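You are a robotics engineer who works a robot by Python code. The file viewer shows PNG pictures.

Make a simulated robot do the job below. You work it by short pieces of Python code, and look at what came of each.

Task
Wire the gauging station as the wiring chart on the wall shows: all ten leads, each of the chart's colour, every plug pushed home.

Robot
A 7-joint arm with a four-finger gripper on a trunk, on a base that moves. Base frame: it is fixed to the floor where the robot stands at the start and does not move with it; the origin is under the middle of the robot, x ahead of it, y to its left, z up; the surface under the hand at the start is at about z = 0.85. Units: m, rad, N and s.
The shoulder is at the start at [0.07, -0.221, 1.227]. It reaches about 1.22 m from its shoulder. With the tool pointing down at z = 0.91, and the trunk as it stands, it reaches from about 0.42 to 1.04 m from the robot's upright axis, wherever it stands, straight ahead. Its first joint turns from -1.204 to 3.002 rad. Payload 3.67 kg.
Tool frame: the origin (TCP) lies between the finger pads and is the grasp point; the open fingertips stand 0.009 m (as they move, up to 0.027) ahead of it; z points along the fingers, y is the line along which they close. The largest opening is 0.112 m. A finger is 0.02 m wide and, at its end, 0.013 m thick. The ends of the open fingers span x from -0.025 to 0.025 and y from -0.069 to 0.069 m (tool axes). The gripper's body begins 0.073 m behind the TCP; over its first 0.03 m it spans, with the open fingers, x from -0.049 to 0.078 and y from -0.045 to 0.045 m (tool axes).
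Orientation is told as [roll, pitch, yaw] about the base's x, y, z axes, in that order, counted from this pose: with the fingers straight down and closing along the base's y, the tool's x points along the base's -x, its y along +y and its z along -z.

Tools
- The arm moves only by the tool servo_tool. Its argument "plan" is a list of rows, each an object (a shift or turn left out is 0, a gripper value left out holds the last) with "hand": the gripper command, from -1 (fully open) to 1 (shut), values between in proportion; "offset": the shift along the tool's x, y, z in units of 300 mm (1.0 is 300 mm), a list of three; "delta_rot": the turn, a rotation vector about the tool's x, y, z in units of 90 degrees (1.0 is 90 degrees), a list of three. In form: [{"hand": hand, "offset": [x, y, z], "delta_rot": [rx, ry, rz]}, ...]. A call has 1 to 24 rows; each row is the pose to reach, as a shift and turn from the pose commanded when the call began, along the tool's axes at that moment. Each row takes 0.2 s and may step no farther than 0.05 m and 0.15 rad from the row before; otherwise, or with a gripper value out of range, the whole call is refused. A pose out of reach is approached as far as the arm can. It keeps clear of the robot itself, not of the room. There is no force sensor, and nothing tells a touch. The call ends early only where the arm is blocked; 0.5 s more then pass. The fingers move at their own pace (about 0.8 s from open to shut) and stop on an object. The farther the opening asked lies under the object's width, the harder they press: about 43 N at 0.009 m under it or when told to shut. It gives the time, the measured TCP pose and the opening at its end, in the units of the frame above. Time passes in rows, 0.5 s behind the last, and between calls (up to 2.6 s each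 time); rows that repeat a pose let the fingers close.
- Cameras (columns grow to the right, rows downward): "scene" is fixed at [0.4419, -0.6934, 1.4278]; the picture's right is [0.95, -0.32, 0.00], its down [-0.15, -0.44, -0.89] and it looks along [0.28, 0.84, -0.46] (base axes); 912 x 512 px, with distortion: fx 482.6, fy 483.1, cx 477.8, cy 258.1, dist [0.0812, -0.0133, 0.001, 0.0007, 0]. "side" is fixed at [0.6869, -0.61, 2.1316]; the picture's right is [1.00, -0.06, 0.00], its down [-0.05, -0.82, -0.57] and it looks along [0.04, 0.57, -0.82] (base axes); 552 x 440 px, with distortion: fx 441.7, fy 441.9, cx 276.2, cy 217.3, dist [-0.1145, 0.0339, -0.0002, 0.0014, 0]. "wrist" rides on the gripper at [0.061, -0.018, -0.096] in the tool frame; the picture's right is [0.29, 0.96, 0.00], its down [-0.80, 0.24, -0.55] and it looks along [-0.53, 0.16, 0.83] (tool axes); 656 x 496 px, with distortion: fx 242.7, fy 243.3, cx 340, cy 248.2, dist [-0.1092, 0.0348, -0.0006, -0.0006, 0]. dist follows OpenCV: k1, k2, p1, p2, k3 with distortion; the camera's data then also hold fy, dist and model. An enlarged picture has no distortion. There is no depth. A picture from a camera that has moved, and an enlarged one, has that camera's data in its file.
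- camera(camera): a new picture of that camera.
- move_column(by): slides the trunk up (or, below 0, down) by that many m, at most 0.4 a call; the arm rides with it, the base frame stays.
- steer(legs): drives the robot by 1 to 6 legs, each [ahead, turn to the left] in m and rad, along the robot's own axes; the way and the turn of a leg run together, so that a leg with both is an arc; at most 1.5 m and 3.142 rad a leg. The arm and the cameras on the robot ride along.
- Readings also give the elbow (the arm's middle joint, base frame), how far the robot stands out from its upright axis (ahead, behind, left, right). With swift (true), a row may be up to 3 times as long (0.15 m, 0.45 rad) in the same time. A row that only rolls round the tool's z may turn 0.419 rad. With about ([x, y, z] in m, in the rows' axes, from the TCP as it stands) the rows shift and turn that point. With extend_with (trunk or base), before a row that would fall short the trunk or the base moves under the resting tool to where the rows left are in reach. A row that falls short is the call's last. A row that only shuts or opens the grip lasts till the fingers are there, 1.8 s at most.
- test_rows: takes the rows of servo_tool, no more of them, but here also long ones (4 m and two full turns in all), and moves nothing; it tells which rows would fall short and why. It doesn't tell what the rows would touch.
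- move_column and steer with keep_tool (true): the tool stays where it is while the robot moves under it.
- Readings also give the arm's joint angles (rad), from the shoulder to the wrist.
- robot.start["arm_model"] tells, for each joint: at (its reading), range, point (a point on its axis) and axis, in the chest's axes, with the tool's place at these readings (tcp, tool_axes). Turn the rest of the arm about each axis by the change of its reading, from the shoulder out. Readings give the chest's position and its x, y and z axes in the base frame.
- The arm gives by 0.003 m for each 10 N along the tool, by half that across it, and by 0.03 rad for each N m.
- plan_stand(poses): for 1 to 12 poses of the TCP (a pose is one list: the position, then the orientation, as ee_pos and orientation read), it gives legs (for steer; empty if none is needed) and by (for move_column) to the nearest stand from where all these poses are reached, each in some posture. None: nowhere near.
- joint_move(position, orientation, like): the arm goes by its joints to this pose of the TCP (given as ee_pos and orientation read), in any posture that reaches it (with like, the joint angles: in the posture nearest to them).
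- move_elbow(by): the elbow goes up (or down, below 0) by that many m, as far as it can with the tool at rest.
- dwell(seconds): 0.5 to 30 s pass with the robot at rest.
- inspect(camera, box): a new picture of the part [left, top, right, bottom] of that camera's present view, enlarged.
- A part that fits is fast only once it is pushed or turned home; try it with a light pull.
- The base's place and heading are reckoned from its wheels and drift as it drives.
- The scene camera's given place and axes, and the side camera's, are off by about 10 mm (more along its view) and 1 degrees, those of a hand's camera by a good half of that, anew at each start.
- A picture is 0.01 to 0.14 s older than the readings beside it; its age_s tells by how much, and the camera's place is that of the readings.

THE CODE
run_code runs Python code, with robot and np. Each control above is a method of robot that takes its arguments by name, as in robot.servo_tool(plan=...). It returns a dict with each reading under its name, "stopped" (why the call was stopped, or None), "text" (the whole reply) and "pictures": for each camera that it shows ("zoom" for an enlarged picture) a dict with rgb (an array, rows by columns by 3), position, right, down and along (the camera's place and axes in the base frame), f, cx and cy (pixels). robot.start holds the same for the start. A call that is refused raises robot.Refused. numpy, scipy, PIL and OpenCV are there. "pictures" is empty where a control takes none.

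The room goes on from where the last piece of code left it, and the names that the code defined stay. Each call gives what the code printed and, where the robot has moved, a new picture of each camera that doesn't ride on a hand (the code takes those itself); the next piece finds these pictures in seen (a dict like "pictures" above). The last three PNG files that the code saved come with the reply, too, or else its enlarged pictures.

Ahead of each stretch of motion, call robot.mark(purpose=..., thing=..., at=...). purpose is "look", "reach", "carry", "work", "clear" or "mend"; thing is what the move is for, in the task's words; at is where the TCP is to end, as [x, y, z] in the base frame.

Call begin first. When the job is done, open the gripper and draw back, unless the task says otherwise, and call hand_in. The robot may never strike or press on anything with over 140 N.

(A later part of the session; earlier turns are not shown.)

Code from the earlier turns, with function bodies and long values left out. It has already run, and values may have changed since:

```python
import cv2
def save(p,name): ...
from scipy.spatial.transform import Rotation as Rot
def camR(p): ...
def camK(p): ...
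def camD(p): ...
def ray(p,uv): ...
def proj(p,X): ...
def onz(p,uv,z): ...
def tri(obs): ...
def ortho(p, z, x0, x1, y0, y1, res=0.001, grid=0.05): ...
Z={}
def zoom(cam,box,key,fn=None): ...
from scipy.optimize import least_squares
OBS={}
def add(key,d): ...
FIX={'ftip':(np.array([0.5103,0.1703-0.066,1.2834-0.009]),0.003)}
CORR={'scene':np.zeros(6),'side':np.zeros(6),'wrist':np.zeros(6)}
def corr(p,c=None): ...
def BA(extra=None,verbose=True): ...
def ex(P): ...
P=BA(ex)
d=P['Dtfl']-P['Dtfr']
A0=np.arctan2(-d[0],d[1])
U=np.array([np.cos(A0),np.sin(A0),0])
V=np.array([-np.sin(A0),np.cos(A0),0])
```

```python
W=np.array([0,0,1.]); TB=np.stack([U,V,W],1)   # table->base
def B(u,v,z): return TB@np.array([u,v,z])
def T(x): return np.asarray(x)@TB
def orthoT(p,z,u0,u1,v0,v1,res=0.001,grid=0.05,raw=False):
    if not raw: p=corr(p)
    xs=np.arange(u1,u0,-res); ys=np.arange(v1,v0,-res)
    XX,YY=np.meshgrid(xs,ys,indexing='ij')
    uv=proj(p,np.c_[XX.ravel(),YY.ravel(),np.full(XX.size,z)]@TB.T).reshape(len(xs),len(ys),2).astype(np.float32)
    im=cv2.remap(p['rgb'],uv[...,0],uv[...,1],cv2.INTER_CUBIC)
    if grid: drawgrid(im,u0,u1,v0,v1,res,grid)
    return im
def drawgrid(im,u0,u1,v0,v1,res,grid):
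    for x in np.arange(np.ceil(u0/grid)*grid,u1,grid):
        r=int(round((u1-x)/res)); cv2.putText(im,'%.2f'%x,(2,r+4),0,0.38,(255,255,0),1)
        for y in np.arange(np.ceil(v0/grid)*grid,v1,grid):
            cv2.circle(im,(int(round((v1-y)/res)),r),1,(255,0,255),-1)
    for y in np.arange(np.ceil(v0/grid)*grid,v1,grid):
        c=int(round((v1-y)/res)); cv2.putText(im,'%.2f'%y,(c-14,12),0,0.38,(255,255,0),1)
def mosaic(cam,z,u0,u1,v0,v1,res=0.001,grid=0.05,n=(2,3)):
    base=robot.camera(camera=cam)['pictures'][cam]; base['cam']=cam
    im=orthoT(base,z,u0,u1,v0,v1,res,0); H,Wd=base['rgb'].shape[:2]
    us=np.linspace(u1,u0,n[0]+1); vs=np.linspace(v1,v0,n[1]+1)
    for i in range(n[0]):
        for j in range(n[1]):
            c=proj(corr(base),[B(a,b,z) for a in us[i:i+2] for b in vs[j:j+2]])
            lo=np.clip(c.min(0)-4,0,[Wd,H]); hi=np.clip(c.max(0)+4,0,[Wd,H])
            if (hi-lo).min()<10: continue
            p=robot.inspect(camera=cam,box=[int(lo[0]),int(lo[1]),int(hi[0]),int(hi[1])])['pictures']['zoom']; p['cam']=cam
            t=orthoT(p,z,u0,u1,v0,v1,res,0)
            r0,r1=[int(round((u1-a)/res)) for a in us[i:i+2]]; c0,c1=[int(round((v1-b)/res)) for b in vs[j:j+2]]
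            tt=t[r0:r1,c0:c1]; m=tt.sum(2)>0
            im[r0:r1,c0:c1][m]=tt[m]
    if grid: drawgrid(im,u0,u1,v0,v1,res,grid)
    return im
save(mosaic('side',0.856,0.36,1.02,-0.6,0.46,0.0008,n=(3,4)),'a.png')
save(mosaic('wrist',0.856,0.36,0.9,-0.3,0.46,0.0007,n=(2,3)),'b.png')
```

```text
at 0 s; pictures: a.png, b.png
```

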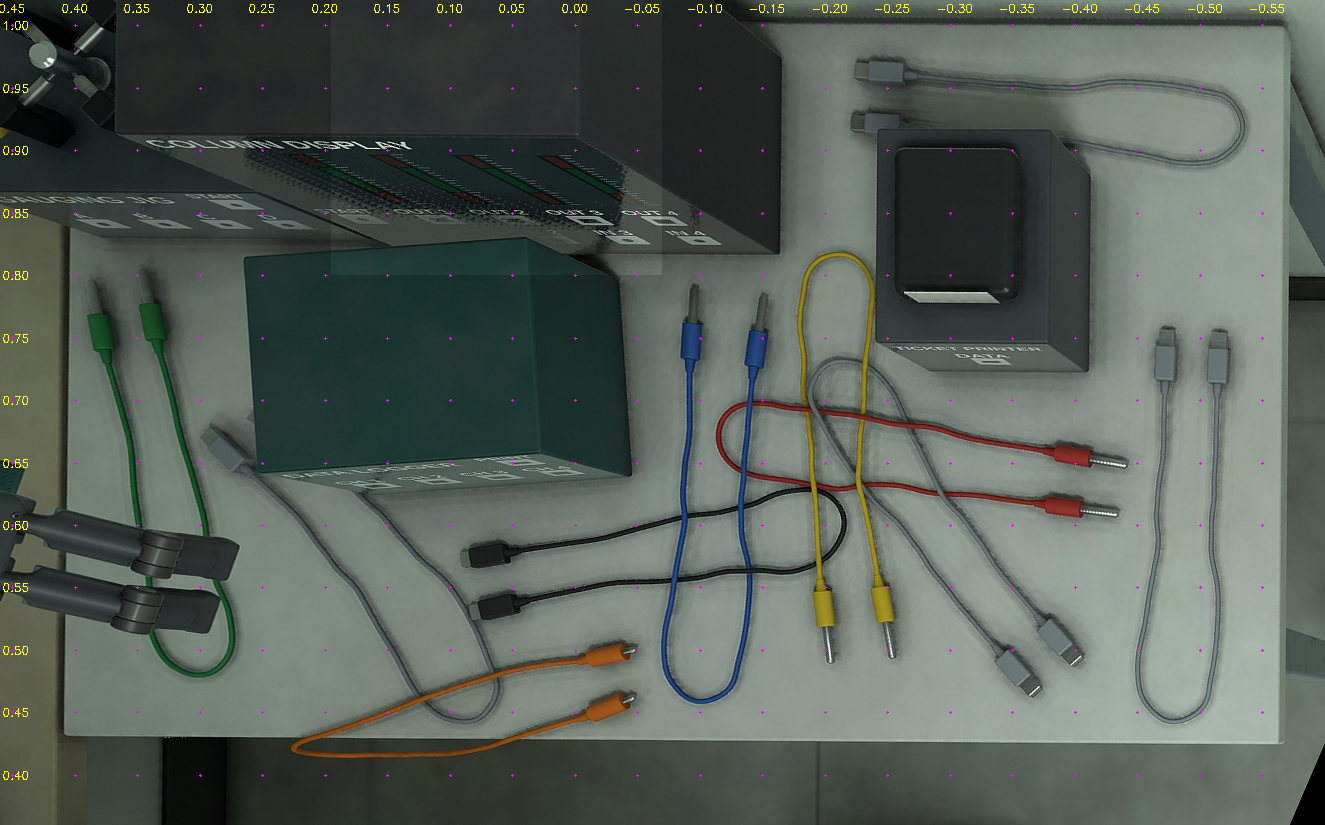

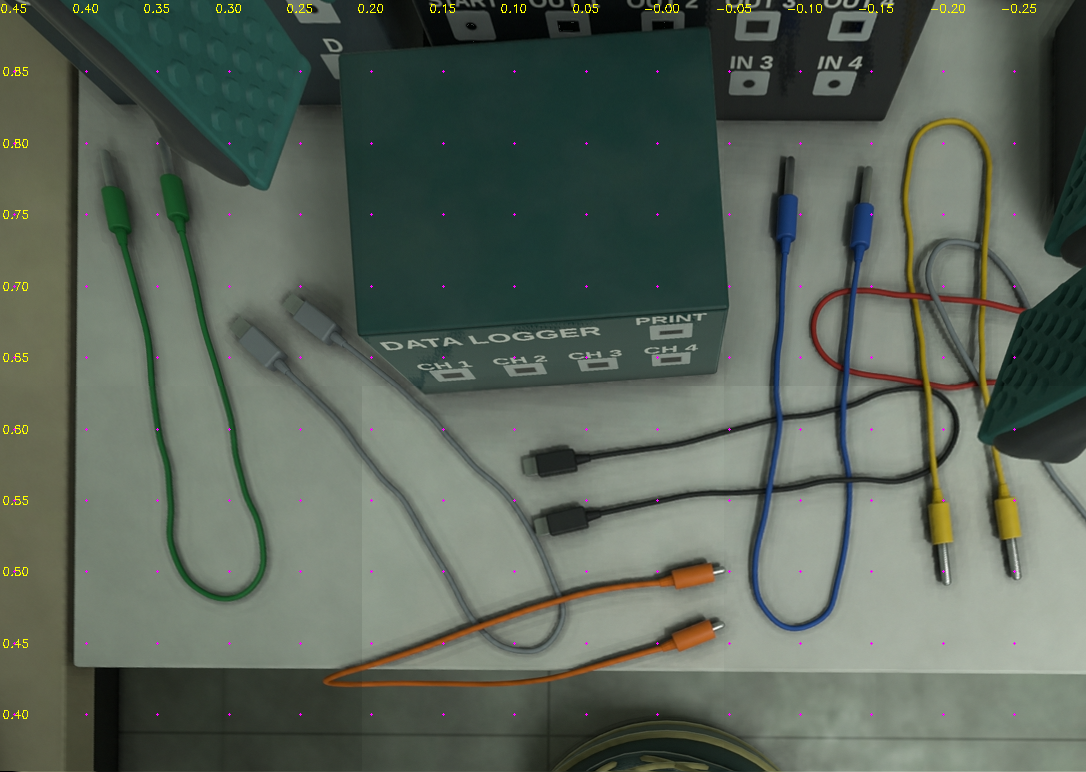

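```python
R0=np.diag([-1.,1,-1])
def rpy2R(o): return Rot.from_euler('xyz',o).as_matrix()@R0
def R2rpy(R): return Rot.from_matrix(R@R0).as_euler('xyz')
def RT(yaw,tilt=0,roll=0):
    # yaw (deg) of the plug's pointing direction in table axes; tilt: gripper leans back; roll about the plug axis
    return (Rot.from_euler('z',A0+np.radians(yaw))*Rot.from_euler('x',np.radians(roll))*Rot.from_euler('y',-np.radians(tilt))).as_matrix()@R0
class St: pass
st=St(); st.p=np.array(robot.start['ee_pos'],float); st.R=R0.copy(); st.hand=-1.; st.last=robot.start
def w2h(w): return float(np.clip(1-w/0.056,-1,1))
def rowsof(poses):
    out=[]
    for p,R,h in poses:
        r={'offset':[float(x) for x in st.R.T@(p-st.p)/0.3],'delta_rot':[float(x) for x in Rot.from_matrix(st.R.T@R).as_rotvec()/(np.pi/2)]}
        if h is not None: r['hand']=float(h)
        out.append(r)
    return out
def test(poses):
    return robot.test_rows(plan=rowsof([(p,R,None) for p,R in poses]))['text']
print(RT(0,10))
for n,(u,v,z,yaw,t,ro) in dict(hook1=(0.80,0.07,0.98,90,0,19),hook2=(0.80,0.07,0.98,-90,0,-19),jigA=(0.79,0.353,0.91,0,8,0),green=(0.74,0.38,0.88,8,8,0),IN4=(0.78,-0.116,0.91,0,8,0),g4=(0.922,-0.27,0.88,90,8,0),g3=(0.72,-0.515,0.88,0,8,0),or2=(0.455,-0.005,0.88,-72,8,0),ye=(0.55,-0.2,0.88,-176,8,0),g2=(0.5,-0.34,0.88,-140,8,0),red=(0.66,-0.38,0.88,-97,8,0),CH1=(0.52,0.133,0.91,0,8,0)).items():
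    print(n,test([(B(u,v,z),RT(yaw,t,ro))]))
for n,a,b in [('box top',(612,27),(337,232)),('box bot',(621,145),(340,262)),('cam low',(224,97),(176,274)),('cam out',(175,35),(141,248)),('screwL',(415,142),(241,295)),('screwR',(539,142),(301,292)),('knL',(453,313),(259,371)),('knR',(551,311),(300,368))]:
    X,e=tri([(corr(Z['g1']),a),(corr(Z['g2']),b)]); print(n,R0.T@(X-st.p),e)
```

```text
[[-0.9293 -0.3308  0.1639]
 [-0.3258  0.9437  0.0575]
 [-0.1736 -0.     -0.9848]]
hook1 every row is in reach
hook2 every row is in reach
jigA would fall short: row 1 (row 1: joint 2 at its end (1 is at the shoulder); short by 0.121 m and 0.07 rad; no clear posture reaches the last pose from here; it does with the tool turned by [0.489, 0.175, 0.07] rad about the base axes; with extend_with the robot looks for a place from which the rows are in reach)
green would fall short: row 1 (row 1: joint 2 at its end (1 is at the shoulder); short by 0.128 m and 0.122 rad; no clear posture reaches the last pose from here; it does with the tool turned by [0.489, -0.157, 0.052] rad about the base axes; with extend_with the robot looks for a place from which the rows are in reach)
IN4 every row is in reach
g4 every row is in reach
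g3 every row is in reach
or2 every row is in reach
ye would fall short: row 1 (row 1: the arm would meet the robot's body; short by 0.034 m and 0.209 rad; another posture of the arm reaches the last pose; with extend_with the robot looks for a place from which the rows are in reach)
g2 every row is in reach
red every row is in reach
CH1 every row is in reach
box top [-0.0522 -0.0157 -0.1185] [array([6.2, 2.3]), array([-2.9, -1. ])]
box bot [-0.0511 -0.0112 -0.0838] [array([1.1, 0.5]), array([-0.6, -0.3])]
cam low [ 0.0669 -0.0272 -0.0974] [array([17. ,  5.7]), array([-7.3, -1.5])]
cam out [ 0.0828 -0.02   -0.1157] [array([0.6, 0.3]), array([-0.4, -0.2])]
screwL [ 0.0172 -0.0424 -0.0871] [array([0.3, 0.2]), array([-0.3, -0.2])]
screwR [-0.0229 -0.0408 -0.0863] [array([6.7, 2.3]), array([-3.1, -0.9])]
knL [ 0.0125 -0.0729 -0.0402] [array([4.7, 1.6]), array([-2.1, -0.6])]
knR [-0.0172 -0.0721 -0.04  ] [array([3.5, 1.2]), array([-1.6, -0.6])]
at 0 s; pictures: scene, side
```

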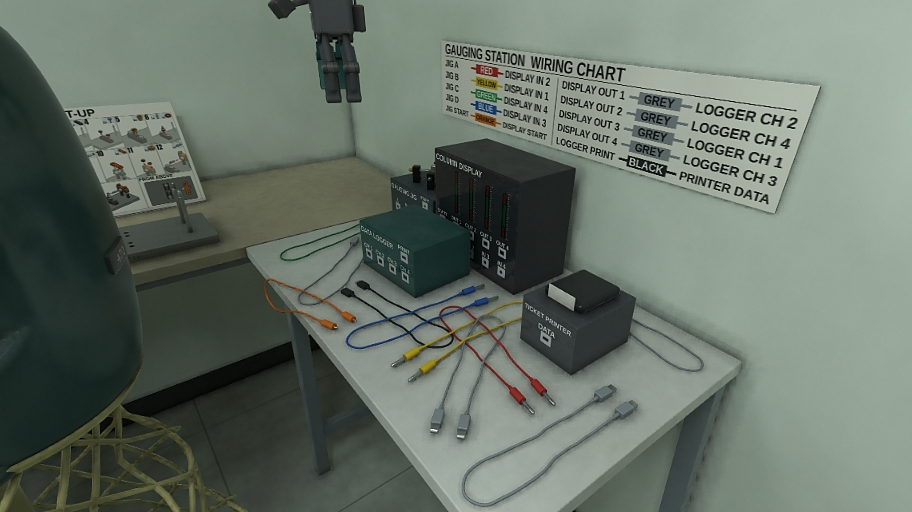

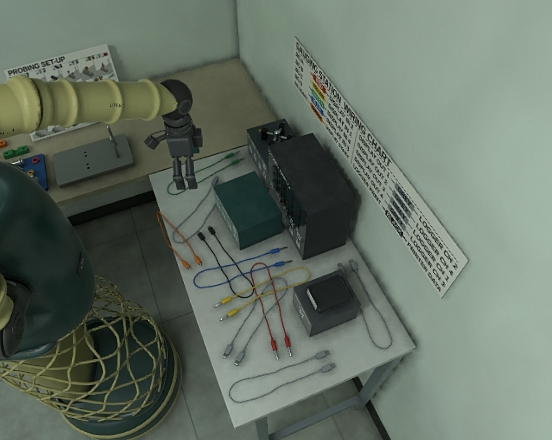

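```python
KP=dict(hook1=(0.80,0.07,0.98,90,0,19),jigA=(0.80,0.353,0.91,0,8,0),green=(0.74,0.38,0.88,8,8,0),IN4=(0.78,-0.116,0.91,0,8,0),g4=(0.922,-0.27,0.88,90,8,0),g3=(0.72,-0.515,0.88,0,8,0),or2=(0.455,-0.005,0.88,-72,8,0),ye=(0.55,-0.2,0.88,-176,8,0),g2=(0.5,-0.34,0.88,-140,8,0),red=(0.66,-0.38,0.88,-97,8,0),CH1=(0.52,0.133,0.91,0,8,0),g1=(0.65,0.27,0.88,45,8,0))
poses=[list(map(float,np.r_[B(*k[:3]),R2rpy(RT(*k[3:]))])) for k in KP.values()]
r=robot.plan_stand(poses=poses); print(r['text'])
AM=robot.start['arm_model']; q0=np.array(AM['at']); QR=np.array(AM['range']); AP=np.array(AM['point']); AX=np.array(AM['axis']); AX/=np.linalg.norm(AX,axis=1,keepdims=True)
TA=np.array(AM['tool_axes']).T
def fk(q):
    R=np.eye(3);t=np.zeros(3);pts=[];axs=[]
    for i in range(7):
        pts.append(R@AP[i]+t);axs.append(R@AX[i])
        Ri=Rot.from_rotvec(AX[i]*(q[i]-q0[i])).as_matrix()
        t=t+R@(AP[i]-Ri@AP[i]); R=R@Ri
    return R@np.array(AM['tcp'])+t,R@TA,np.array(pts),np.array(axs)
def ik(p,R,qs,base=(0,0,0),cz=1.2274,reg=0.002):
    Rb=Rot.from_euler('z',base[2]).as_matrix(); pc=Rb.T@(p-np.array([base[0],base[1],cz])); Rc=Rb.T@R
    def f(q):
        x,Rx,_,_=fk(q); return np.r_[x-pc,0.3*Rot.from_matrix(Rx@Rc.T).as_rotvec(),reg*(q-qs)]
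    s=least_squares(f,np.clip(qs,QR[:,0]+.021,QR[:,1]-.021),bounds=(QR[:,0]+.02,QR[:,1]-.02))
    return s.x,np.linalg.norm(s.fun[:6])
for h in (0,20,35,50):
    print('heading',h)
    for n,k in KP.items():
        qs=np.array([2.3,0.1,0.8,1.3,0,-1.2,0.5-np.radians(k[3])])
        q,e=ik(B(*k[:3]),RT(*k[3:]),qs,(0,0,np.radians(h)))
        print('  ',n,np.round(q,2),round(e,4))
```

```text
legs: [[0.0, -1.571], [-0.075, 0.0], [0.0, 2.094]]
by: 0.1
heading 0
   hook1 [ 1.9  -0.38  0.8   0.91 -0.51 -1.43 -0.99] 0.0
   jigA [ 1.38 -0.38  1.57  1.13 -1.9  -1.34  1.18] 0.0853
   green [ 1.3  -0.38  1.57  1.22 -1.98 -1.36  1.13] 0.0826
   IN4 [ 2.19 -0.28  0.41  1.53 -0.39 -0.53  0.45] 0.0
   g4 [ 1.8  -0.07  0.51  0.85 -0.4  -1.03 -1.49] 0.0
   g3 [ 2.12  0.29  0.25  1.56 -0.63 -0.53  0.07] 0.0
   or2 [ 2.37 -0.38  0.74  2.16 -1.17 -0.46  2.83] 0.0001
   ye [ 2.36 -0.35  0.23  2.    0.17 -0.45  2.98] 0.0
   g2 [ 2.34 -0.08  0.15  2.12 -0.5  -0.34  2.75] 0.0
   red [ 2.21 -0.03  0.19  1.76 -0.58 -0.52  2.01] 0.0
   CH1 [ 2.27 -0.38  0.93  1.95 -1.22 -0.6   1.64] 0.0001
   g1 [ 1.75 -0.38  1.16  1.42 -1.4  -1.01  0.63] 0.0001
heading 20
   hook1 [ 2.08 -0.08  0.48  1.26 -0.27 -1.2  -1.04] 0.0
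   jigA [ 1.89 -0.38  0.74  1.02 -0.84 -0.96  1.1 ] 0.0
   green [ 1.87 -0.38  0.81  1.14 -0.98 -0.92  1.13] 0.0
   IN4 [ 2.26 -0.03  0.16  1.77 -0.34 -0.38  0.44] 0.0
   g4 [ 1.97  0.35  0.35  1.22 -0.43 -0.84 -1.43] 0.0
   g3 [ 2.32  0.58 -0.11  1.76 -0.62 -0.4   0.05] 0.0
   or2 [ 2.46 -0.38  0.43  2.33 -1.01 -0.16  2.84] 0.0003
   ye [ 2.35 -0.06 -0.    2.19  0.15 -0.3   2.98] 0.0
   g2 [ 2.38  0.13 -0.18  2.29 -0.43 -0.18  2.66] 0.0
   red [ 2.31  0.2  -0.13  1.96 -0.52 -0.36  1.96] 0.0
   CH1 [ 2.47 -0.38  0.58  2.12 -0.86 -0.24  1.51] 0.0002
   g1 [ 2.19 -0.38  0.59  1.63 -0.59 -0.46  0.37] 0.0001
heading 35
   hook1 [ 2.18  0.18  0.32  1.47 -0.27 -1.09 -1.02] 0.0
   jigA [ 2.09 -0.34  0.26  1.27 -0.24 -0.7   0.87] 0.0
   green [ 2.1  -0.38  0.32  1.36 -0.31 -0.61  0.86] 0.0
   IN4 [ 2.33  0.16 -0.06  1.92 -0.3  -0.28  0.39] 0.0
   g4 [ 2.13  0.63  0.15  1.4  -0.47 -0.75 -1.42] 0.0
   g3 [ 2.55  0.75 -0.49  1.85 -0.55 -0.32 -0.07] 0.0
   or2 [ 2.44 -0.34  0.19  2.46  0.08  0.03  1.82] 0.0
   ye [ 2.39  0.17 -0.22  2.31  0.09 -0.2   2.98] 0.0
   g2 [ 2.43  0.31 -0.47  2.39 -0.41 -0.07  2.57] 0.0
   red [ 2.39  0.38 -0.41  2.07 -0.47 -0.25  1.88] 0.0
   CH1 [ 2.51 -0.38  0.32  2.25  0.08 -0.07  0.68] 0.0
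   g1 [ 2.28 -0.34  0.29  1.8   0.   -0.3  -0.06] 0.0
heading 50
   hook1 [ 2.32  0.41  0.09  1.64 -0.28 -1.   -1.03] 0.0
   jigA [ 2.16 -0.14  0.1   1.48 -0.17 -0.57  0.85] 0.0
   green [ 2.16 -0.23  0.1   1.55 -0.09 -0.48  0.73] 0.0
   IN4 [ 2.43  0.36 -0.33  2.04 -0.27 -0.19  0.32] 0.0
   g4 [ 2.39  0.86 -0.21  1.53 -0.44 -0.68 -1.47] 0.0
   g3 [ 2.87  0.86 -0.97  1.9  -0.41 -0.28 -0.27] 0.0001
   or2 [ 2.36 -0.16 -0.02  2.49  0.13  0.03  1.76] 0.0322
   ye [ 2.48  0.41 -0.5   2.41 -0.01 -0.12  2.98] 0.0
   g2 [ 2.55  0.52 -0.82  2.45 -0.45  0.01  2.49] 0.0
   red [ 2.54  0.57 -0.74  2.15 -0.44 -0.18  1.76] 0.0
   CH1 [ 2.14  0.61  0.67  2.39 -1.77 -0.95  2.2 ] 0.0001
   g1 [ 2.3  -0.14  0.12  1.95  0.05 -0.19 -0.11] 0.0
at 0 s; pictures: scene, side
```

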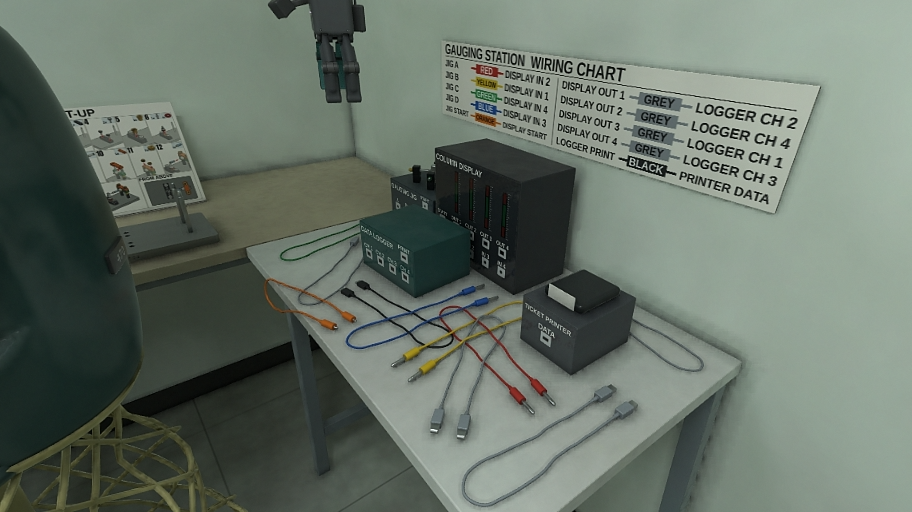

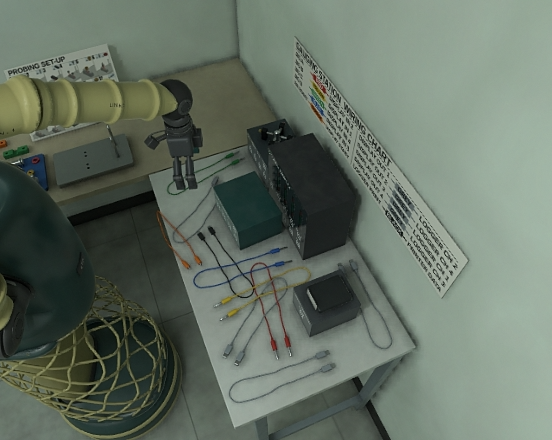

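```python
def ik2(p,R,base,cz,yawdeg):
    qs=np.array([2.2,0.15,0.15,1.6,-0.2,-0.7,0.5-np.radians(yawdeg)])
    return ik(p,R,qs,base,cz)
for a in (0,-0.06,-0.12):
  for h in (35,45,55):
    for cz in (1.10,1.2274):
        t=np.radians(h); base=(a*np.sin(t)/t,a*(1-np.cos(t))/t,t)
        Q=[];E=[]
        for n,k in KP.items():
            q,e=ik2(B(*k[:3]),RT(*k[3:]),base,cz,k[3]); Q.append(q);E.append(e)
        Q=np.array(Q); print(a,h,cz,'err',round(max(E),4),'q1max %.2f q2min %.2f q4 %.2f..%.2f q6 %.2f..%.2f q7max %.2f'%(Q[:,0].max(),Q[:,1].min(),Q[:,3].min(),Q[:,3].max(),Q[:,5].min(),Q[:,5].max(),Q[:,6].max()))
```

```text
0 35 1.1 err 0.0028 q1max 2.79 q2min -0.38 q4 1.29..2.49 q6 -1.24..-0.27 q7max 2.98
0 35 1.2274 err 0.0 q1max 2.55 q2min -0.38 q4 1.27..2.46 q6 -1.07..0.03 q7max 2.98
0 45 1.1 err 0.0353 q1max 2.95 q2min -0.26 q4 1.43..2.49 q6 -1.18..-0.27 q7max 2.98
0 45 1.2274 err 0.017 q1max 2.77 q2min -0.31 q4 1.41..2.49 q6 -1.01..0.05 q7max 2.98
0 55 1.1 err 0.0668 q1max 2.95 q2min -0.13 q4 1.56..2.49 q6 -1.14..-0.22 q7max 2.98
0 55 1.2274 err 0.0468 q1max 2.95 q2min -0.17 q4 1.54..2.49 q6 -0.96..0.07 q7max 2.98
-0.06 35 1.1 err 0.0 q1max 2.75 q2min -0.36 q4 1.11..2.39 q6 -1.34..-0.32 q7max 2.98
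-0.06 35 1.2274 err 0.0 q1max 2.47 q2min -0.38 q4 1.09..2.35 q6 -1.18..-0.06 q7max 2.98
-0.06 45 1.1 err 0.0 q1max 2.88 q2min -0.22 q4 1.26..2.48 q6 -1.27..-0.27 q7max 2.98
-0.06 45 1.2274 err 0.0 q1max 2.68 q2min -0.25 q4 1.24..2.43 q6 -1.11..0.02 q7max 2.98
-0.06 55 1.1 err 0.0237 q1max 2.95 q2min -0.09 q4 1.40..2.49 q6 -1.22..-0.27 q7max 2.98
-0.06 55 1.2274 err 0.006 q1max 2.93 q2min -0.11 q4 1.38..2.49 q6 -1.05..0.07 q7max 2.98
-0.12 35 1.1 err 0.0 q1max 2.70 q2min -0.33 q4 0.89..2.28 q6 -1.45..-0.38 q7max 2.98
-0.12 35 1.2274 err 0.0 q1max 2.42 q2min -0.36 q4 0.86..2.24 q6 -1.30..-0.15 q7max 2.98
-0.12 45 1.1 err 0.0 q1max 2.79 q2min -0.18 q4 1.06..2.36 q6 -1.38..-0.33 q7max 2.98
-0.12 45 1.2274 err 0.0 q1max 2.58 q2min -0.21 q4 1.04..2.32 q6 -1.22..-0.08 q7max 2.98
-0.12 55 1.1 err 0.0 q1max 2.95 q2min -0.04 q4 1.21..2.44 q6 -1.32..-0.28 q7max 2.98
-0.12 55 1.2274 err 0.0 q1max 2.82 q2min -0.06 q4 1.18..2.40 q6 -1.16..-0.01 q7max 2.98
at 0 s; pictures: none, as the robot has not moved
```

```python
def show(r): 
    print('stopped',r['stopped'],'t',r['time'],'T',T(r['ee_pos']),'rpy',np.round(np.degrees(r['orientation'])-[0,0,np.degrees(A0)],2),'w',r['width'],'q',r['joint angles'])
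robot.mark(purpose='reach',thing='data logger',at=[float(x) for x in B(0.80,0.07,0.98)])
r=robot.steer(legs=[[-0.12,0.785]],keep_tool=True); print(r['text'])
r=robot.move_column(by=-0.07); print(r['text'])
st.last=r
w=robot.camera(camera='wrist')['pictures']['wrist']; save(w,'a.png')
```

```text
time: 7.4
ee_pos: [0.5141, 0.1678, 1.284]
orientation: [0.001, 0.0, -0.012]
width: 0.1118
joint angles: [2.962, 0.576, 0.309, 2.025, -0.654, -1.192, 1.316]
elbow: [0.3725, -0.269, 1.6563]
trunk travel left (down, up): [-0.675, 0.165]
robot x, y, heading: [-0.1063, -0.0433, 0.775]
stands out: [0.661, 0.28, 0.3, 0.59]
chest position: [-0.1052, -0.0432, 1.2271]
chest axes: [[0.7136, 0.7005, -0.0002], [-0.7005, 0.7136, 0.0007], [0.0006, -0.0003, 1.0]]
time: 8.8
ee_pos: [0.5145, 0.1667, 1.2137]
orientation: [0.001, -0.002, -0.012]
width: 0.1118
joint angles: [2.962, 0.576, 0.309, 2.025, -0.654, -1.192, 1.316]
elbow: [0.3721, -0.2693, 1.5892]
trunk travel left (down, up): [-0.605, 0.235]
robot x, y, heading: [-0.1063, -0.0433, 0.775]
stands out: [0.66, 0.28, 0.3, 0.589]
chest position: [-0.1068, -0.0434, 1.1571]
chest axes: [[0.7137, 0.7005, 0.0001], [-0.7005, 0.7137, 0.0001], [0.0, -0.0001, 1.0]]
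at 9 s; pictures: scene, side, a.png
```

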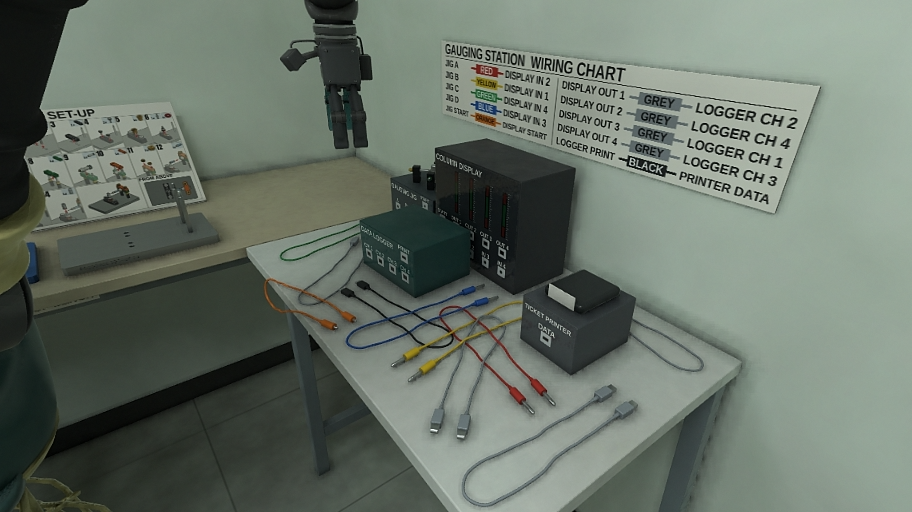

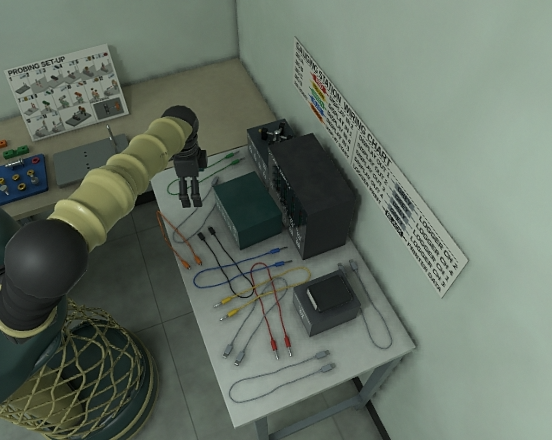

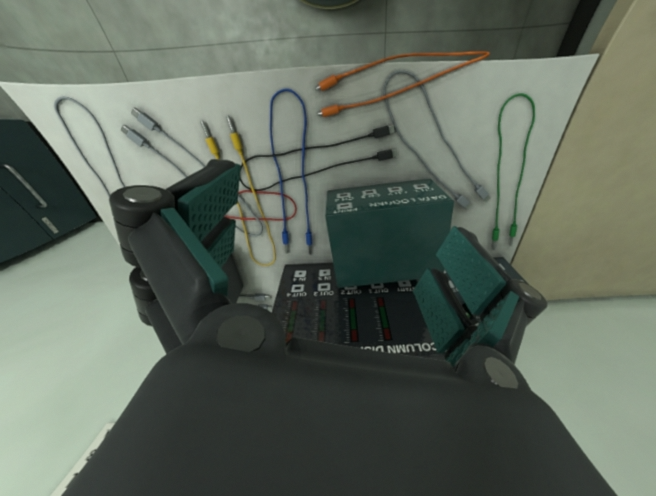

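```python
def facemap(p,o,yaw,a0,a1,z0,z1,res=0.0002,raw=False):
    # o: base point on the face; yaw: base yaw of inward normal; a: along face to the RIGHT
    if not raw: p=corr(p)
    rt=np.array([np.sin(yaw),-np.cos(yaw),0])
    aa=np.arange(a0,a1,res); zz=np.arange(z1,z0,-res)
    ZZ,AA=np.meshgrid(zz,aa,indexing='ij')
    X=o+AA.ravel()[:,None]*rt+ZZ.ravel()[:,None]*W
    uv=proj(p,X).reshape(len(zz),len(aa),2).astype(np.float32)
    return cv2.remap(p['rgb'],uv[...,0],uv[...,1],cv2.INTER_CUBIC)
d=P['CH1']-P['CH4']; AL=np.arctan2(-d[0],d[1]); print(np.degrees(AL))
zoom('scene',[345,215,445,290],'sL'); zoom('scene',[450,220,540,290],'sD'); zoom('scene',[500,300,600,365],'sP')
a=facemap(Z['sL'],P['CH4'],AL,-0.17,0.03,-0.025,0.07)
b=facemap(Z['sD'],P['IN4'],A0,-0.075,0.025,-0.025,0.07)
c=facemap(Z['sP'],B(0.722,-0.354,0.895),A0,-0.05,0.05,-0.025,0.07)
save(np.vstack([a,np.hstack([b,c])[:,:a.shape[1]]]),'a.png')
zoom('wrist',[315,170,465,300],'w2a','b.png'); zoom('wrist',[180,70,420,270],'w2b','c.png')
```

```text
23.627904636487834
at 9 s; pictures: a.png, b.png, c.png
```

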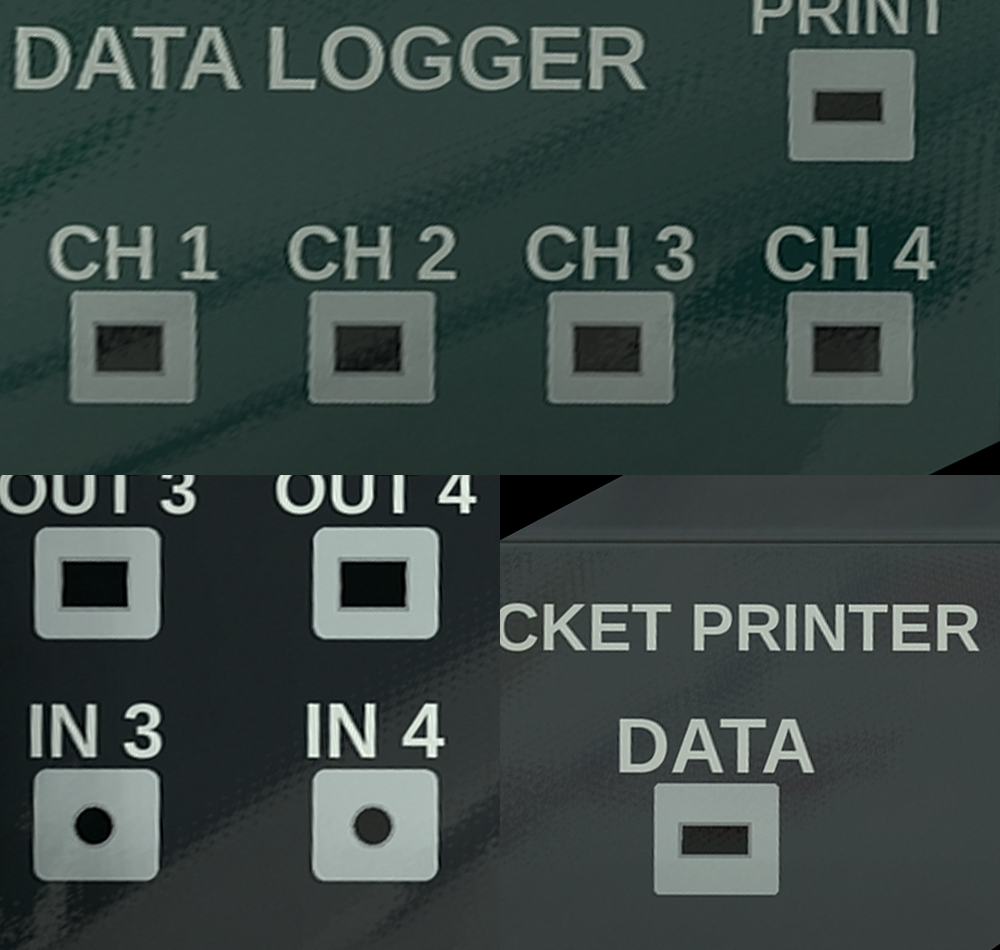

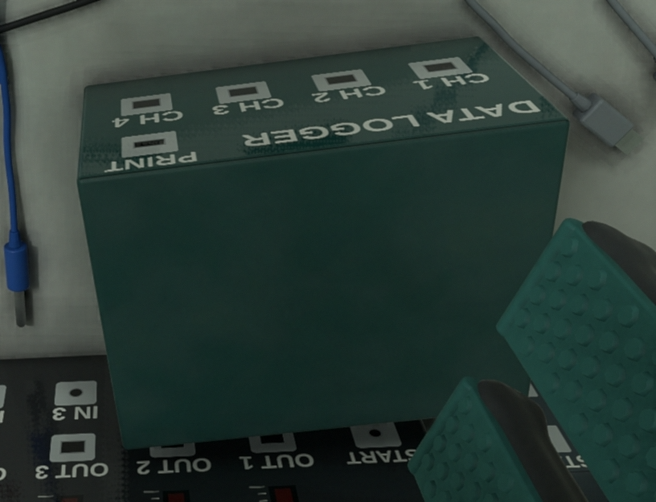

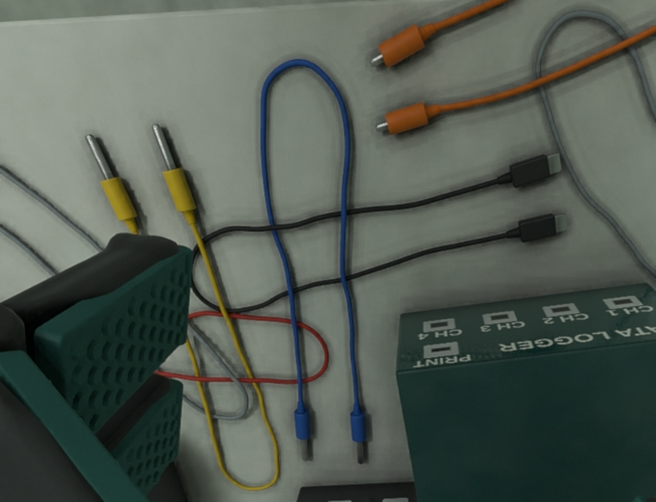

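```python
def R2ytr(R):
    a=Rot.from_matrix(R@R0).as_euler('ZXY'); return np.array([np.degrees(a[0]-A0),-np.degrees(a[2]),np.degrees(a[1])])
def sync(r=None):
    r=r or st.last
    y=R2ytr(rpy2R(r['orientation']))
    if hasattr(st,'x'): y[0]+=360*np.round((st.x[3]-y[0])/360)
    w=st.x[6] if hasattr(st,'x') else 0.112
    st.x=np.r_[T(r['ee_pos']),y,w]; st.p=B(*st.x[:3]); st.R=RT(*st.x[3:6])
sync()
def plen(a,b,v):
    return max(np.linalg.norm(a[:3]-b[:3])/v,np.radians(np.linalg.norm(a[3:6]-b[3:6]))/0.135,1e-6)
def mkpath(wps,v=0.044,blend=0.03,ramp=2.0):
    pts=[st.x.copy()]+[np.array(w,float) for w in wps]
    dense=[pts[0]]
    for i in range(1,len(pts)):
        if i<len(pts)-1 and blend>0:
            l0=np.linalg.norm(pts[i][:3]-pts[i-1][:3]); l1=np.linalg.norm(pts[i+1][:3]-pts[i][:3])
            a=pts[i]+(pts[i-1]-pts[i])*min(0.5,blend/max(l0,1e-6)); b=pts[i]+(pts[i+1]-pts[i])*min(0.5,blend/max(l1,1e-6))
            for t in np.linspace(0,1,9): dense.append((1-t)**2*a+2*t*(1-t)*pts[i]+t*t*b)
        else: dense.append(pts[i])
    dense=np.array(dense); s=np.r_[0,np.cumsum([plen(dense[i],dense[i+1],v) for i in range(len(dense)-1)])]
    L=s[-1]; rp=min(ramp,max(L,1)); n=max(1,int(np.ceil(L+rp-1e-6))); tt=np.linspace(0,n,400)
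    vel=np.minimum(1,np.minimum(tt,n-tt)/rp); ss=np.r_[0,np.cumsum((vel[1:]+vel[:-1])/2)]; ss*=L/ss[-1]
    sk=np.interp(np.arange(1,n+1),tt,ss)
    return np.array([np.interp(sk,s,dense[:,j]) for j in range(7)]).T
def xs2poses(X): return [(B(*x[:3]),RT(*x[3:6]),w2h(x[6])) for x in X]
def run(X,quiet=False):
    X=np.array(X); nch=int(np.ceil(len(X)/24))
    for ch in np.array_split(X,nch):
        r=robot.servo_tool(plan=rowsof(xs2poses(ch))); st.last=r
        st.x=ch[-1].copy(); st.p=B(*st.x[:3]); st.R=RT(*st.x[3:6])
        if r['stopped']:
            print('STOPPED',r['text']); sync(r); raise RuntimeError('stopped: %s'%r['stopped'])
    if not quiet: rep()
    return r
def rep():
    r=st.last; y=R2ytr(rpy2R(r['orientation'])); dy=(y-st.x[3:6]+180)%360-180
    print('t',r['time'],'cmd',np.round(st.x,4),'err mm',np.round((T(r['ee_pos'])-st.x[:3])*1e3,1),'deg',np.round(dy,2),'w',r['width'],'q',np.round(r['joint angles'],2),'cz',r['chest position'][2])
def go(*wps,hold=0,quiet=False,**k):
    X=mkpath(wps,**k)
    if hold: X=np.vstack([X]+[X[-1]]*hold)
    return run(X,quiet)
def chk(*wps,**k):
    X=mkpath(wps,**k); idx=np.unique(np.linspace(0,len(X)-1,min(24,len(X))).round().astype(int))
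    return robot.test_rows(plan=rowsof(xs2poses(X[idx])))['text']
def mark(purpose,thing,x): robot.mark(purpose=purpose,thing=thing,at=[float(a) for a in B(*x[:3])])
def tipx(tip,yaw,tilt,roll,w,off=(0,0,0.024)):
    return np.r_[np.array(tip)-T(RT(yaw,tilt,roll)@np.array(off)),yaw,tilt,roll,w]
hov=tipx((0.790,0.068,0.997),-88,0,19,0.0)
mid=(st.x+hov)/2; mid[2]-=0.01; mid[6]=0.035
print(st.x,hov,chk(mid,hov))
mark('reach','data logger',hov)
go(mid)
zoom('wrist',[0,0,656,496],'w3','a.png')
```

```text
[  0.5407  -0.0129   1.2137 -20.0076   0.1146   0.0573   0.112 ] [  0.7822   0.0677   1.0197 -88.       0.      19.       0.    ] every row is in reach
t 10.8 cmd [  0.6614   0.0274   1.1067 -54.0038   0.0573   9.5286   0.035 ] err mm [-0.9  0.4 -0.2] deg [-0.07  0.12  0.1 ] w 0.0345 q [ 2.74  0.43  0.18  1.91 -0.63 -0.78  1.78] cz 1.1571
at 11 s; pictures: scene, side, a.png
```

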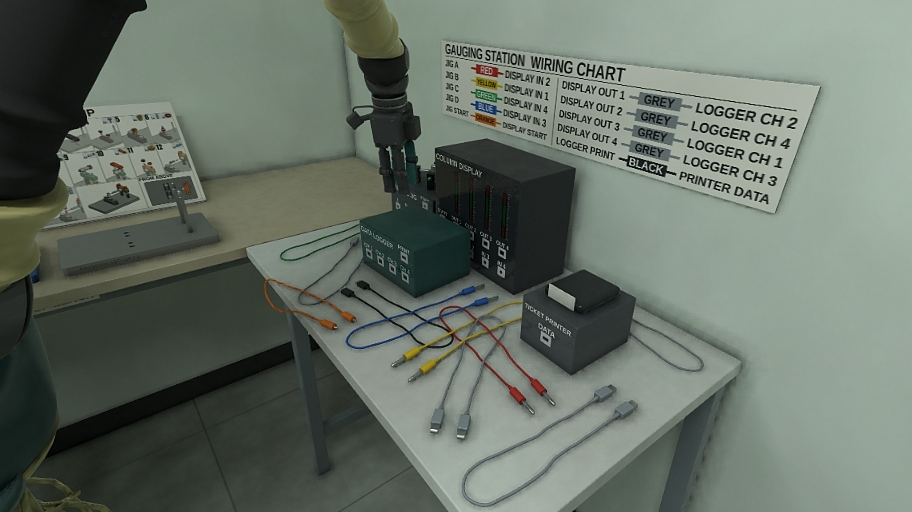

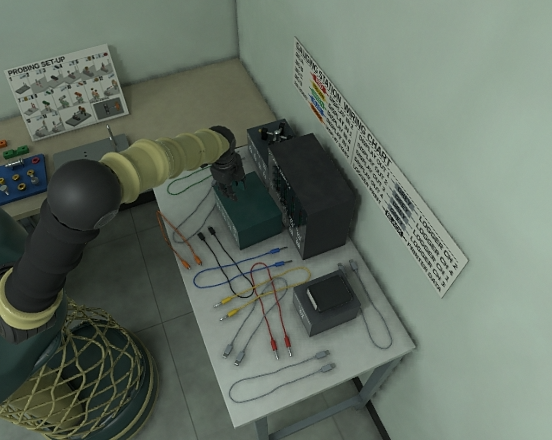

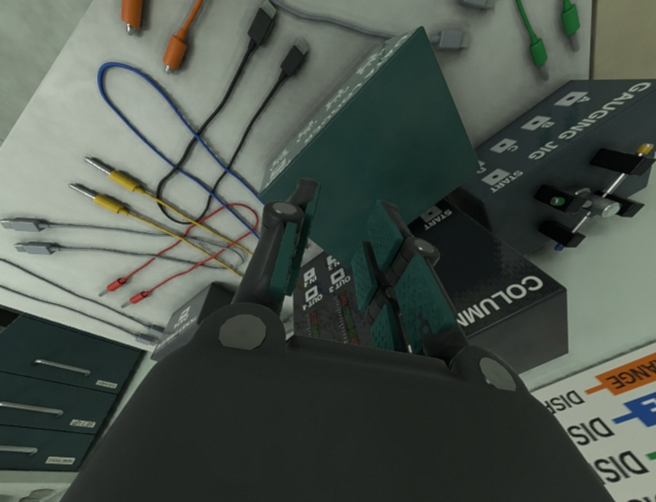

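```python
zoom('wrist',[400,60,620,230],'w3a','a.png'); zoom('wrist',[250,10,470,230],'w3b'); zoom('wrist',[60,130,270,320],'w3c','b.png'); zoom('wrist',[270,220,400,330],'w3d')
zoom('scene',[340,90,480,215],'s3g','c.png')
from scipy import ndimage as ndi
DEV={'D':dict(o=P['IN4'].copy(),yaw=A0,sp=0.0557),'L':dict(o=P['CH4'].copy(),yaw=AL,sp=0.0477),'J':dict(o=B(0.833,0.206,0.887),yaw=A0,sp=0.0485),'P':dict(o=B(0.722,-0.3525,0.889),yaw=A0,sp=0)}
ROWDZ=0.0483
SOCK={'IN4':('D',0,0,'r'),'IN3':('D',1,0,'r'),'IN2':('D',2,0,'r'),'IN1':('D',3,0,'r'),'OUT4':('D',0,1,'g'),'OUT3':('D',1,1,'g'),'OUT2':('D',2,1,'g'),'OUT1':('D',3,1,'g'),'DS':('D',4,1,'o'),
 'CH4':('L',0,0,'g'),'CH3':('L',1,0,'g'),'CH2':('L',2,0,'g'),'CH1':('L',3,0,'g'),'PRINT':('L',0,1,'k'),'JD':('J',0,0,'r'),'JC':('J',1,0,'r'),'JB':('J',2,0,'r'),'JA':('J',3,0,'r'),'JS':('J',0,1,'o'),'DATA':('P',0,0,'k')}
def spos(n,D=None):
    d,i,j,_=SOCK[n]; d=(D or DEV)[d]
    return d['o']+i*d['sp']*np.array([-np.sin(d['yaw']),np.cos(d['yaw']),0])+j*ROWDZ*W
def findplate(p,n,sr=0.008,res=0.0002):
    o=spos(n); yaw=DEV[SOCK[n][0]]['yaw']; h=0.0145+sr
    im=facemap(p,o,yaw,-h,h,-h,h,res); g=np.log(im.astype(np.float32).mean(2)+12); val=ndi.minimum_filter(im.sum(2),9)>0
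    g=cv2.GaussianBlur(g,(0,0),1.2); gy,gx=np.gradient(g); gx*=val; gy*=val
    gx=np.tanh(gx/0.12); gy=np.tanh(gy/0.12); gx0,gy0=np.gradient(g)[::-1]
    a=0.0125/res; b=0.0111/res; c=h/res; m=int(sr/res)
    def side(G,sg,dx,dy,lx,ly):
        F=ndi.uniform_filter(G*sg,(max(1,int(ly)),max(1,int(lx))))
        return ndi.shift(F,(-dy,-dx),order=1)
    S=[side(gx,1,-a,0,1,1.6*b),side(gx,-1,a,0,1,1.6*b),side(gy,1,0,-b,1.6*a,1),side(gy,-1,0,b,1.6*a,1)]
    sc=sum(S); c0=int(round(c)); sub=sc[c0-m:c0+m,c0-m:c0+m]; iy,ix=np.unravel_index(sub.argmax(),sub.shape); iy+=c0-m; ix+=c0-m
    q=[s[iy,ix] for s in S]
    lin=cv2.GaussianBlur(im.astype(np.float32).mean(2),(0,0),1.0); ly_,lx_=np.gradient(lin)
    def edge(prof,x0):
        k=np.arange(int(x0)-4,int(x0)+6); k=k[(k>=0)&(k<len(prof))]; w=np.clip(prof[k]-0.35*prof[k].max(),0,None)
        return (k*w).sum()/max(w.sum(),1e-9)
    px=np.median(lx_[iy-int(.75*b):iy+int(.75*b)],0); py=np.median(ly_[:,ix-int(.75*a):ix+int(.75*a)],1)
    e=[edge(px,ix-a),edge(-px,ix+a),edge(py,iy-b),edge(-py,iy+b)]
    x=(e[0]+e[1])/2; y=(e[2]+e[3])/2; da=x*res-h; dz=h-y*res
    X=o+da*np.array([np.sin(yaw),-np.cos(yaw),0])+dz*W
    ok=min(q)>0.25 and abs((e[1]-e[0])*res-0.025)<0.0012 and abs((e[3]-e[2])*res-0.0222)<0.0012
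    cv2.rectangle(im,(int(e[0]),int(e[2])),(int(e[1]),int(e[3])),(0,255,0) if ok else (255,0,0),1)
    return dict(uv=proj(corr(p),X),ok=ok,q=np.round(q,2),d=np.array([da,dz]),size=np.array([e[1]-e[0],e[3]-e[2]])*res,im=im)
SOBS={}
def detect(keys,names=None,sr=0.008,fn=None,verb=True):
    tiles=[]
    for k in keys:
        p=Z[k]; H,Wd=p['rgb'].shape[:2]; got={}
        for n in (names or SOCK):
            uv=proj(corr(p),spos(n))
            if not(5<uv[0]<Wd-5 and 5<uv[1]<H-5): continue
            f=findplate(p,n,sr)
            t=cv2.resize(f['im'],(110,110),interpolation=cv2.INTER_AREA); cv2.putText(t,k+' '+n,(1,9),0,0.33,(0,255,0) if f['ok'] else (255,80,80),1)
            if f['ok']: got[n]=f; tiles.append(t)
        SOBS[k]={n:f['uv'] for n,f in got.items()}
        if verb: print(k,{n:tuple(np.round(f['d']*1e3,1)) for n,f in got.items()})
    if fn and tiles:
        tiles+= [np.zeros_like(tiles[0])]*(-len(tiles)%9); save(np.vstack([np.hstack(tiles[i:i+9]) for i in range(0,len(tiles),9)]),fn)
np.set_printoptions(legacy='1.25') if np.__version__>='2' else None
detect(['sL','sD','sP','scene1','w2a','w3a','w3b','w3c','w3d','side1'],sr=0.012,fn='d.png')
```

```text
sL {'CH4': (-0.1, 0.6), 'CH3': (-0.2, 0.6), 'CH2': (-0.3, 0.7), 'CH1': (-0.3, 0.7), 'PRINT': (0.2, 0.8)}
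sD {'IN4': (-0.0, 0.1), 'IN3': (-0.1, 0.1), 'OUT4': (0.1, 0.2), 'OUT3': (0.1, 0.2)}
sP {'DATA': (-5.3, 3.3)}
scene1 {'IN4': (-0.1, 0.0), 'CH4': (-0.2, 0.5), 'CH3': (-0.4, 0.6), 'CH2': (-0.5, 0.6), 'CH1': (-0.5, 0.7), 'PRINT': (0.1, 0.8)}
w2a {'IN3': (-0.9, -2.3), 'OUT3': (-1.3, -2.1), 'CH4': (0.1, -4.3), 'CH3': (-0.7, -4.1), 'CH2': (-1.3, -3.9), 'CH1': (-1.9, -3.8), 'PRINT': (-0.3, -3.5)}
w3a {'DS': (-7.1, 0.1), 'JC': (-4.3, -3.6), 'JB': (-4.2, -3.4), 'JA': (-3.9, -3.2), 'JS': (-4.2, -3.1)}
w3b {'JS': (-4.2, -3.2)}
w3c {}
w3d {'IN4': (-2.7, -1.4), 'OUT4': (-3.0, -1.0), 'OUT3': (-3.8, -0.8)}
side1 {'IN4': (-1.7, -3.1), 'IN3': (-1.6, -2.1), 'OUT4': (-1.1, -2.3), 'OUT3': (-1.2, -1.3)}
at 11 s; pictures: b.png, c.png, d.png
```

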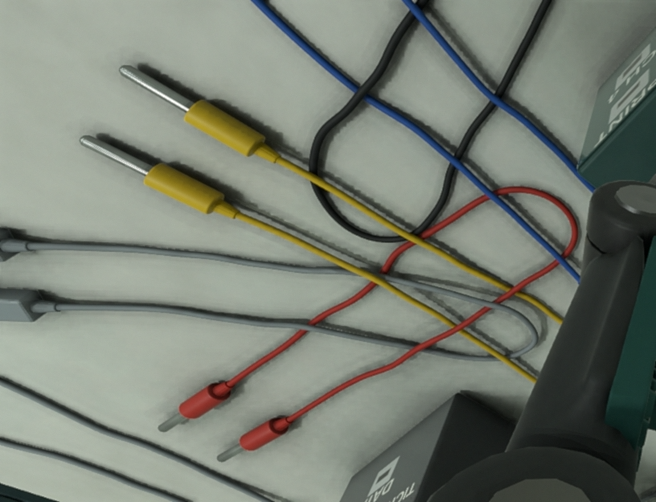

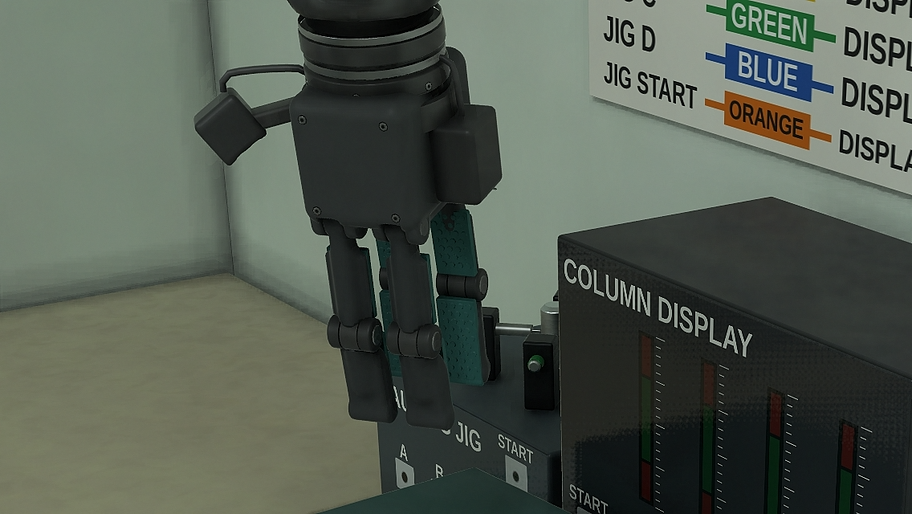

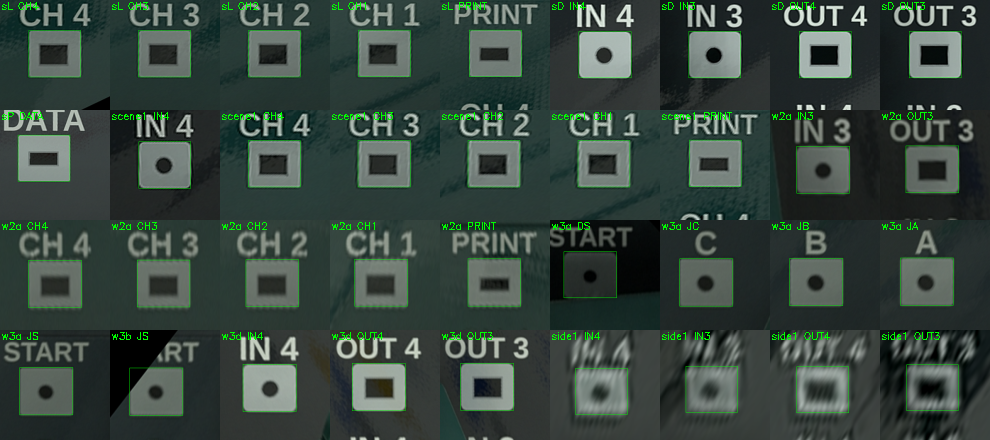

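```python
POSE={}   # picture key -> pose id
for k in ['wrist1','wrist2']: POSE[k]='p0'
for k in ['w2a','w2b']: POSE[k]='p2'
for k in ['w3','w3a','w3b','w3c','w3d']: POSE[k]='p3'
add('w2b',dict(y1=(156,126),y2=(90,137),y1c=(180,189),y2c=(119,199),b1=(361,461),b2=(308,459)))
add('w3c',dict(y1=(122,70),y2=(83,140),y1c=(225,128),y2c=(183,189),r1=(161,428),r2=(221,458)))
add('w2a',dict(Ltfl=(568,120),Ltfr=(78,181),Ltbr=(123,448),Lbfr=(87,88),Lbfl=(484,37)))
go(hov)
zoom('wrist',[0,0,656,496],'w4','a.png')
zoom('scene',[380,150,532,240],'s4g','b.png')
zoom('side',[225,130,317,210],'d4g','c.png')
```

```text
t 12.6 cmd [  0.7822   0.0677   1.0197 -88.       0.      19.       0.    ] err mm [-1.8  0.3  0.1] deg [ 0.19 -0.06 -0.04] w 0.0 q [ 2.49  0.16  0.02  1.71 -0.5  -0.51  2.28] cz 1.157
at 13 s; pictures: scene, side, a.png, b.png, c.png
```

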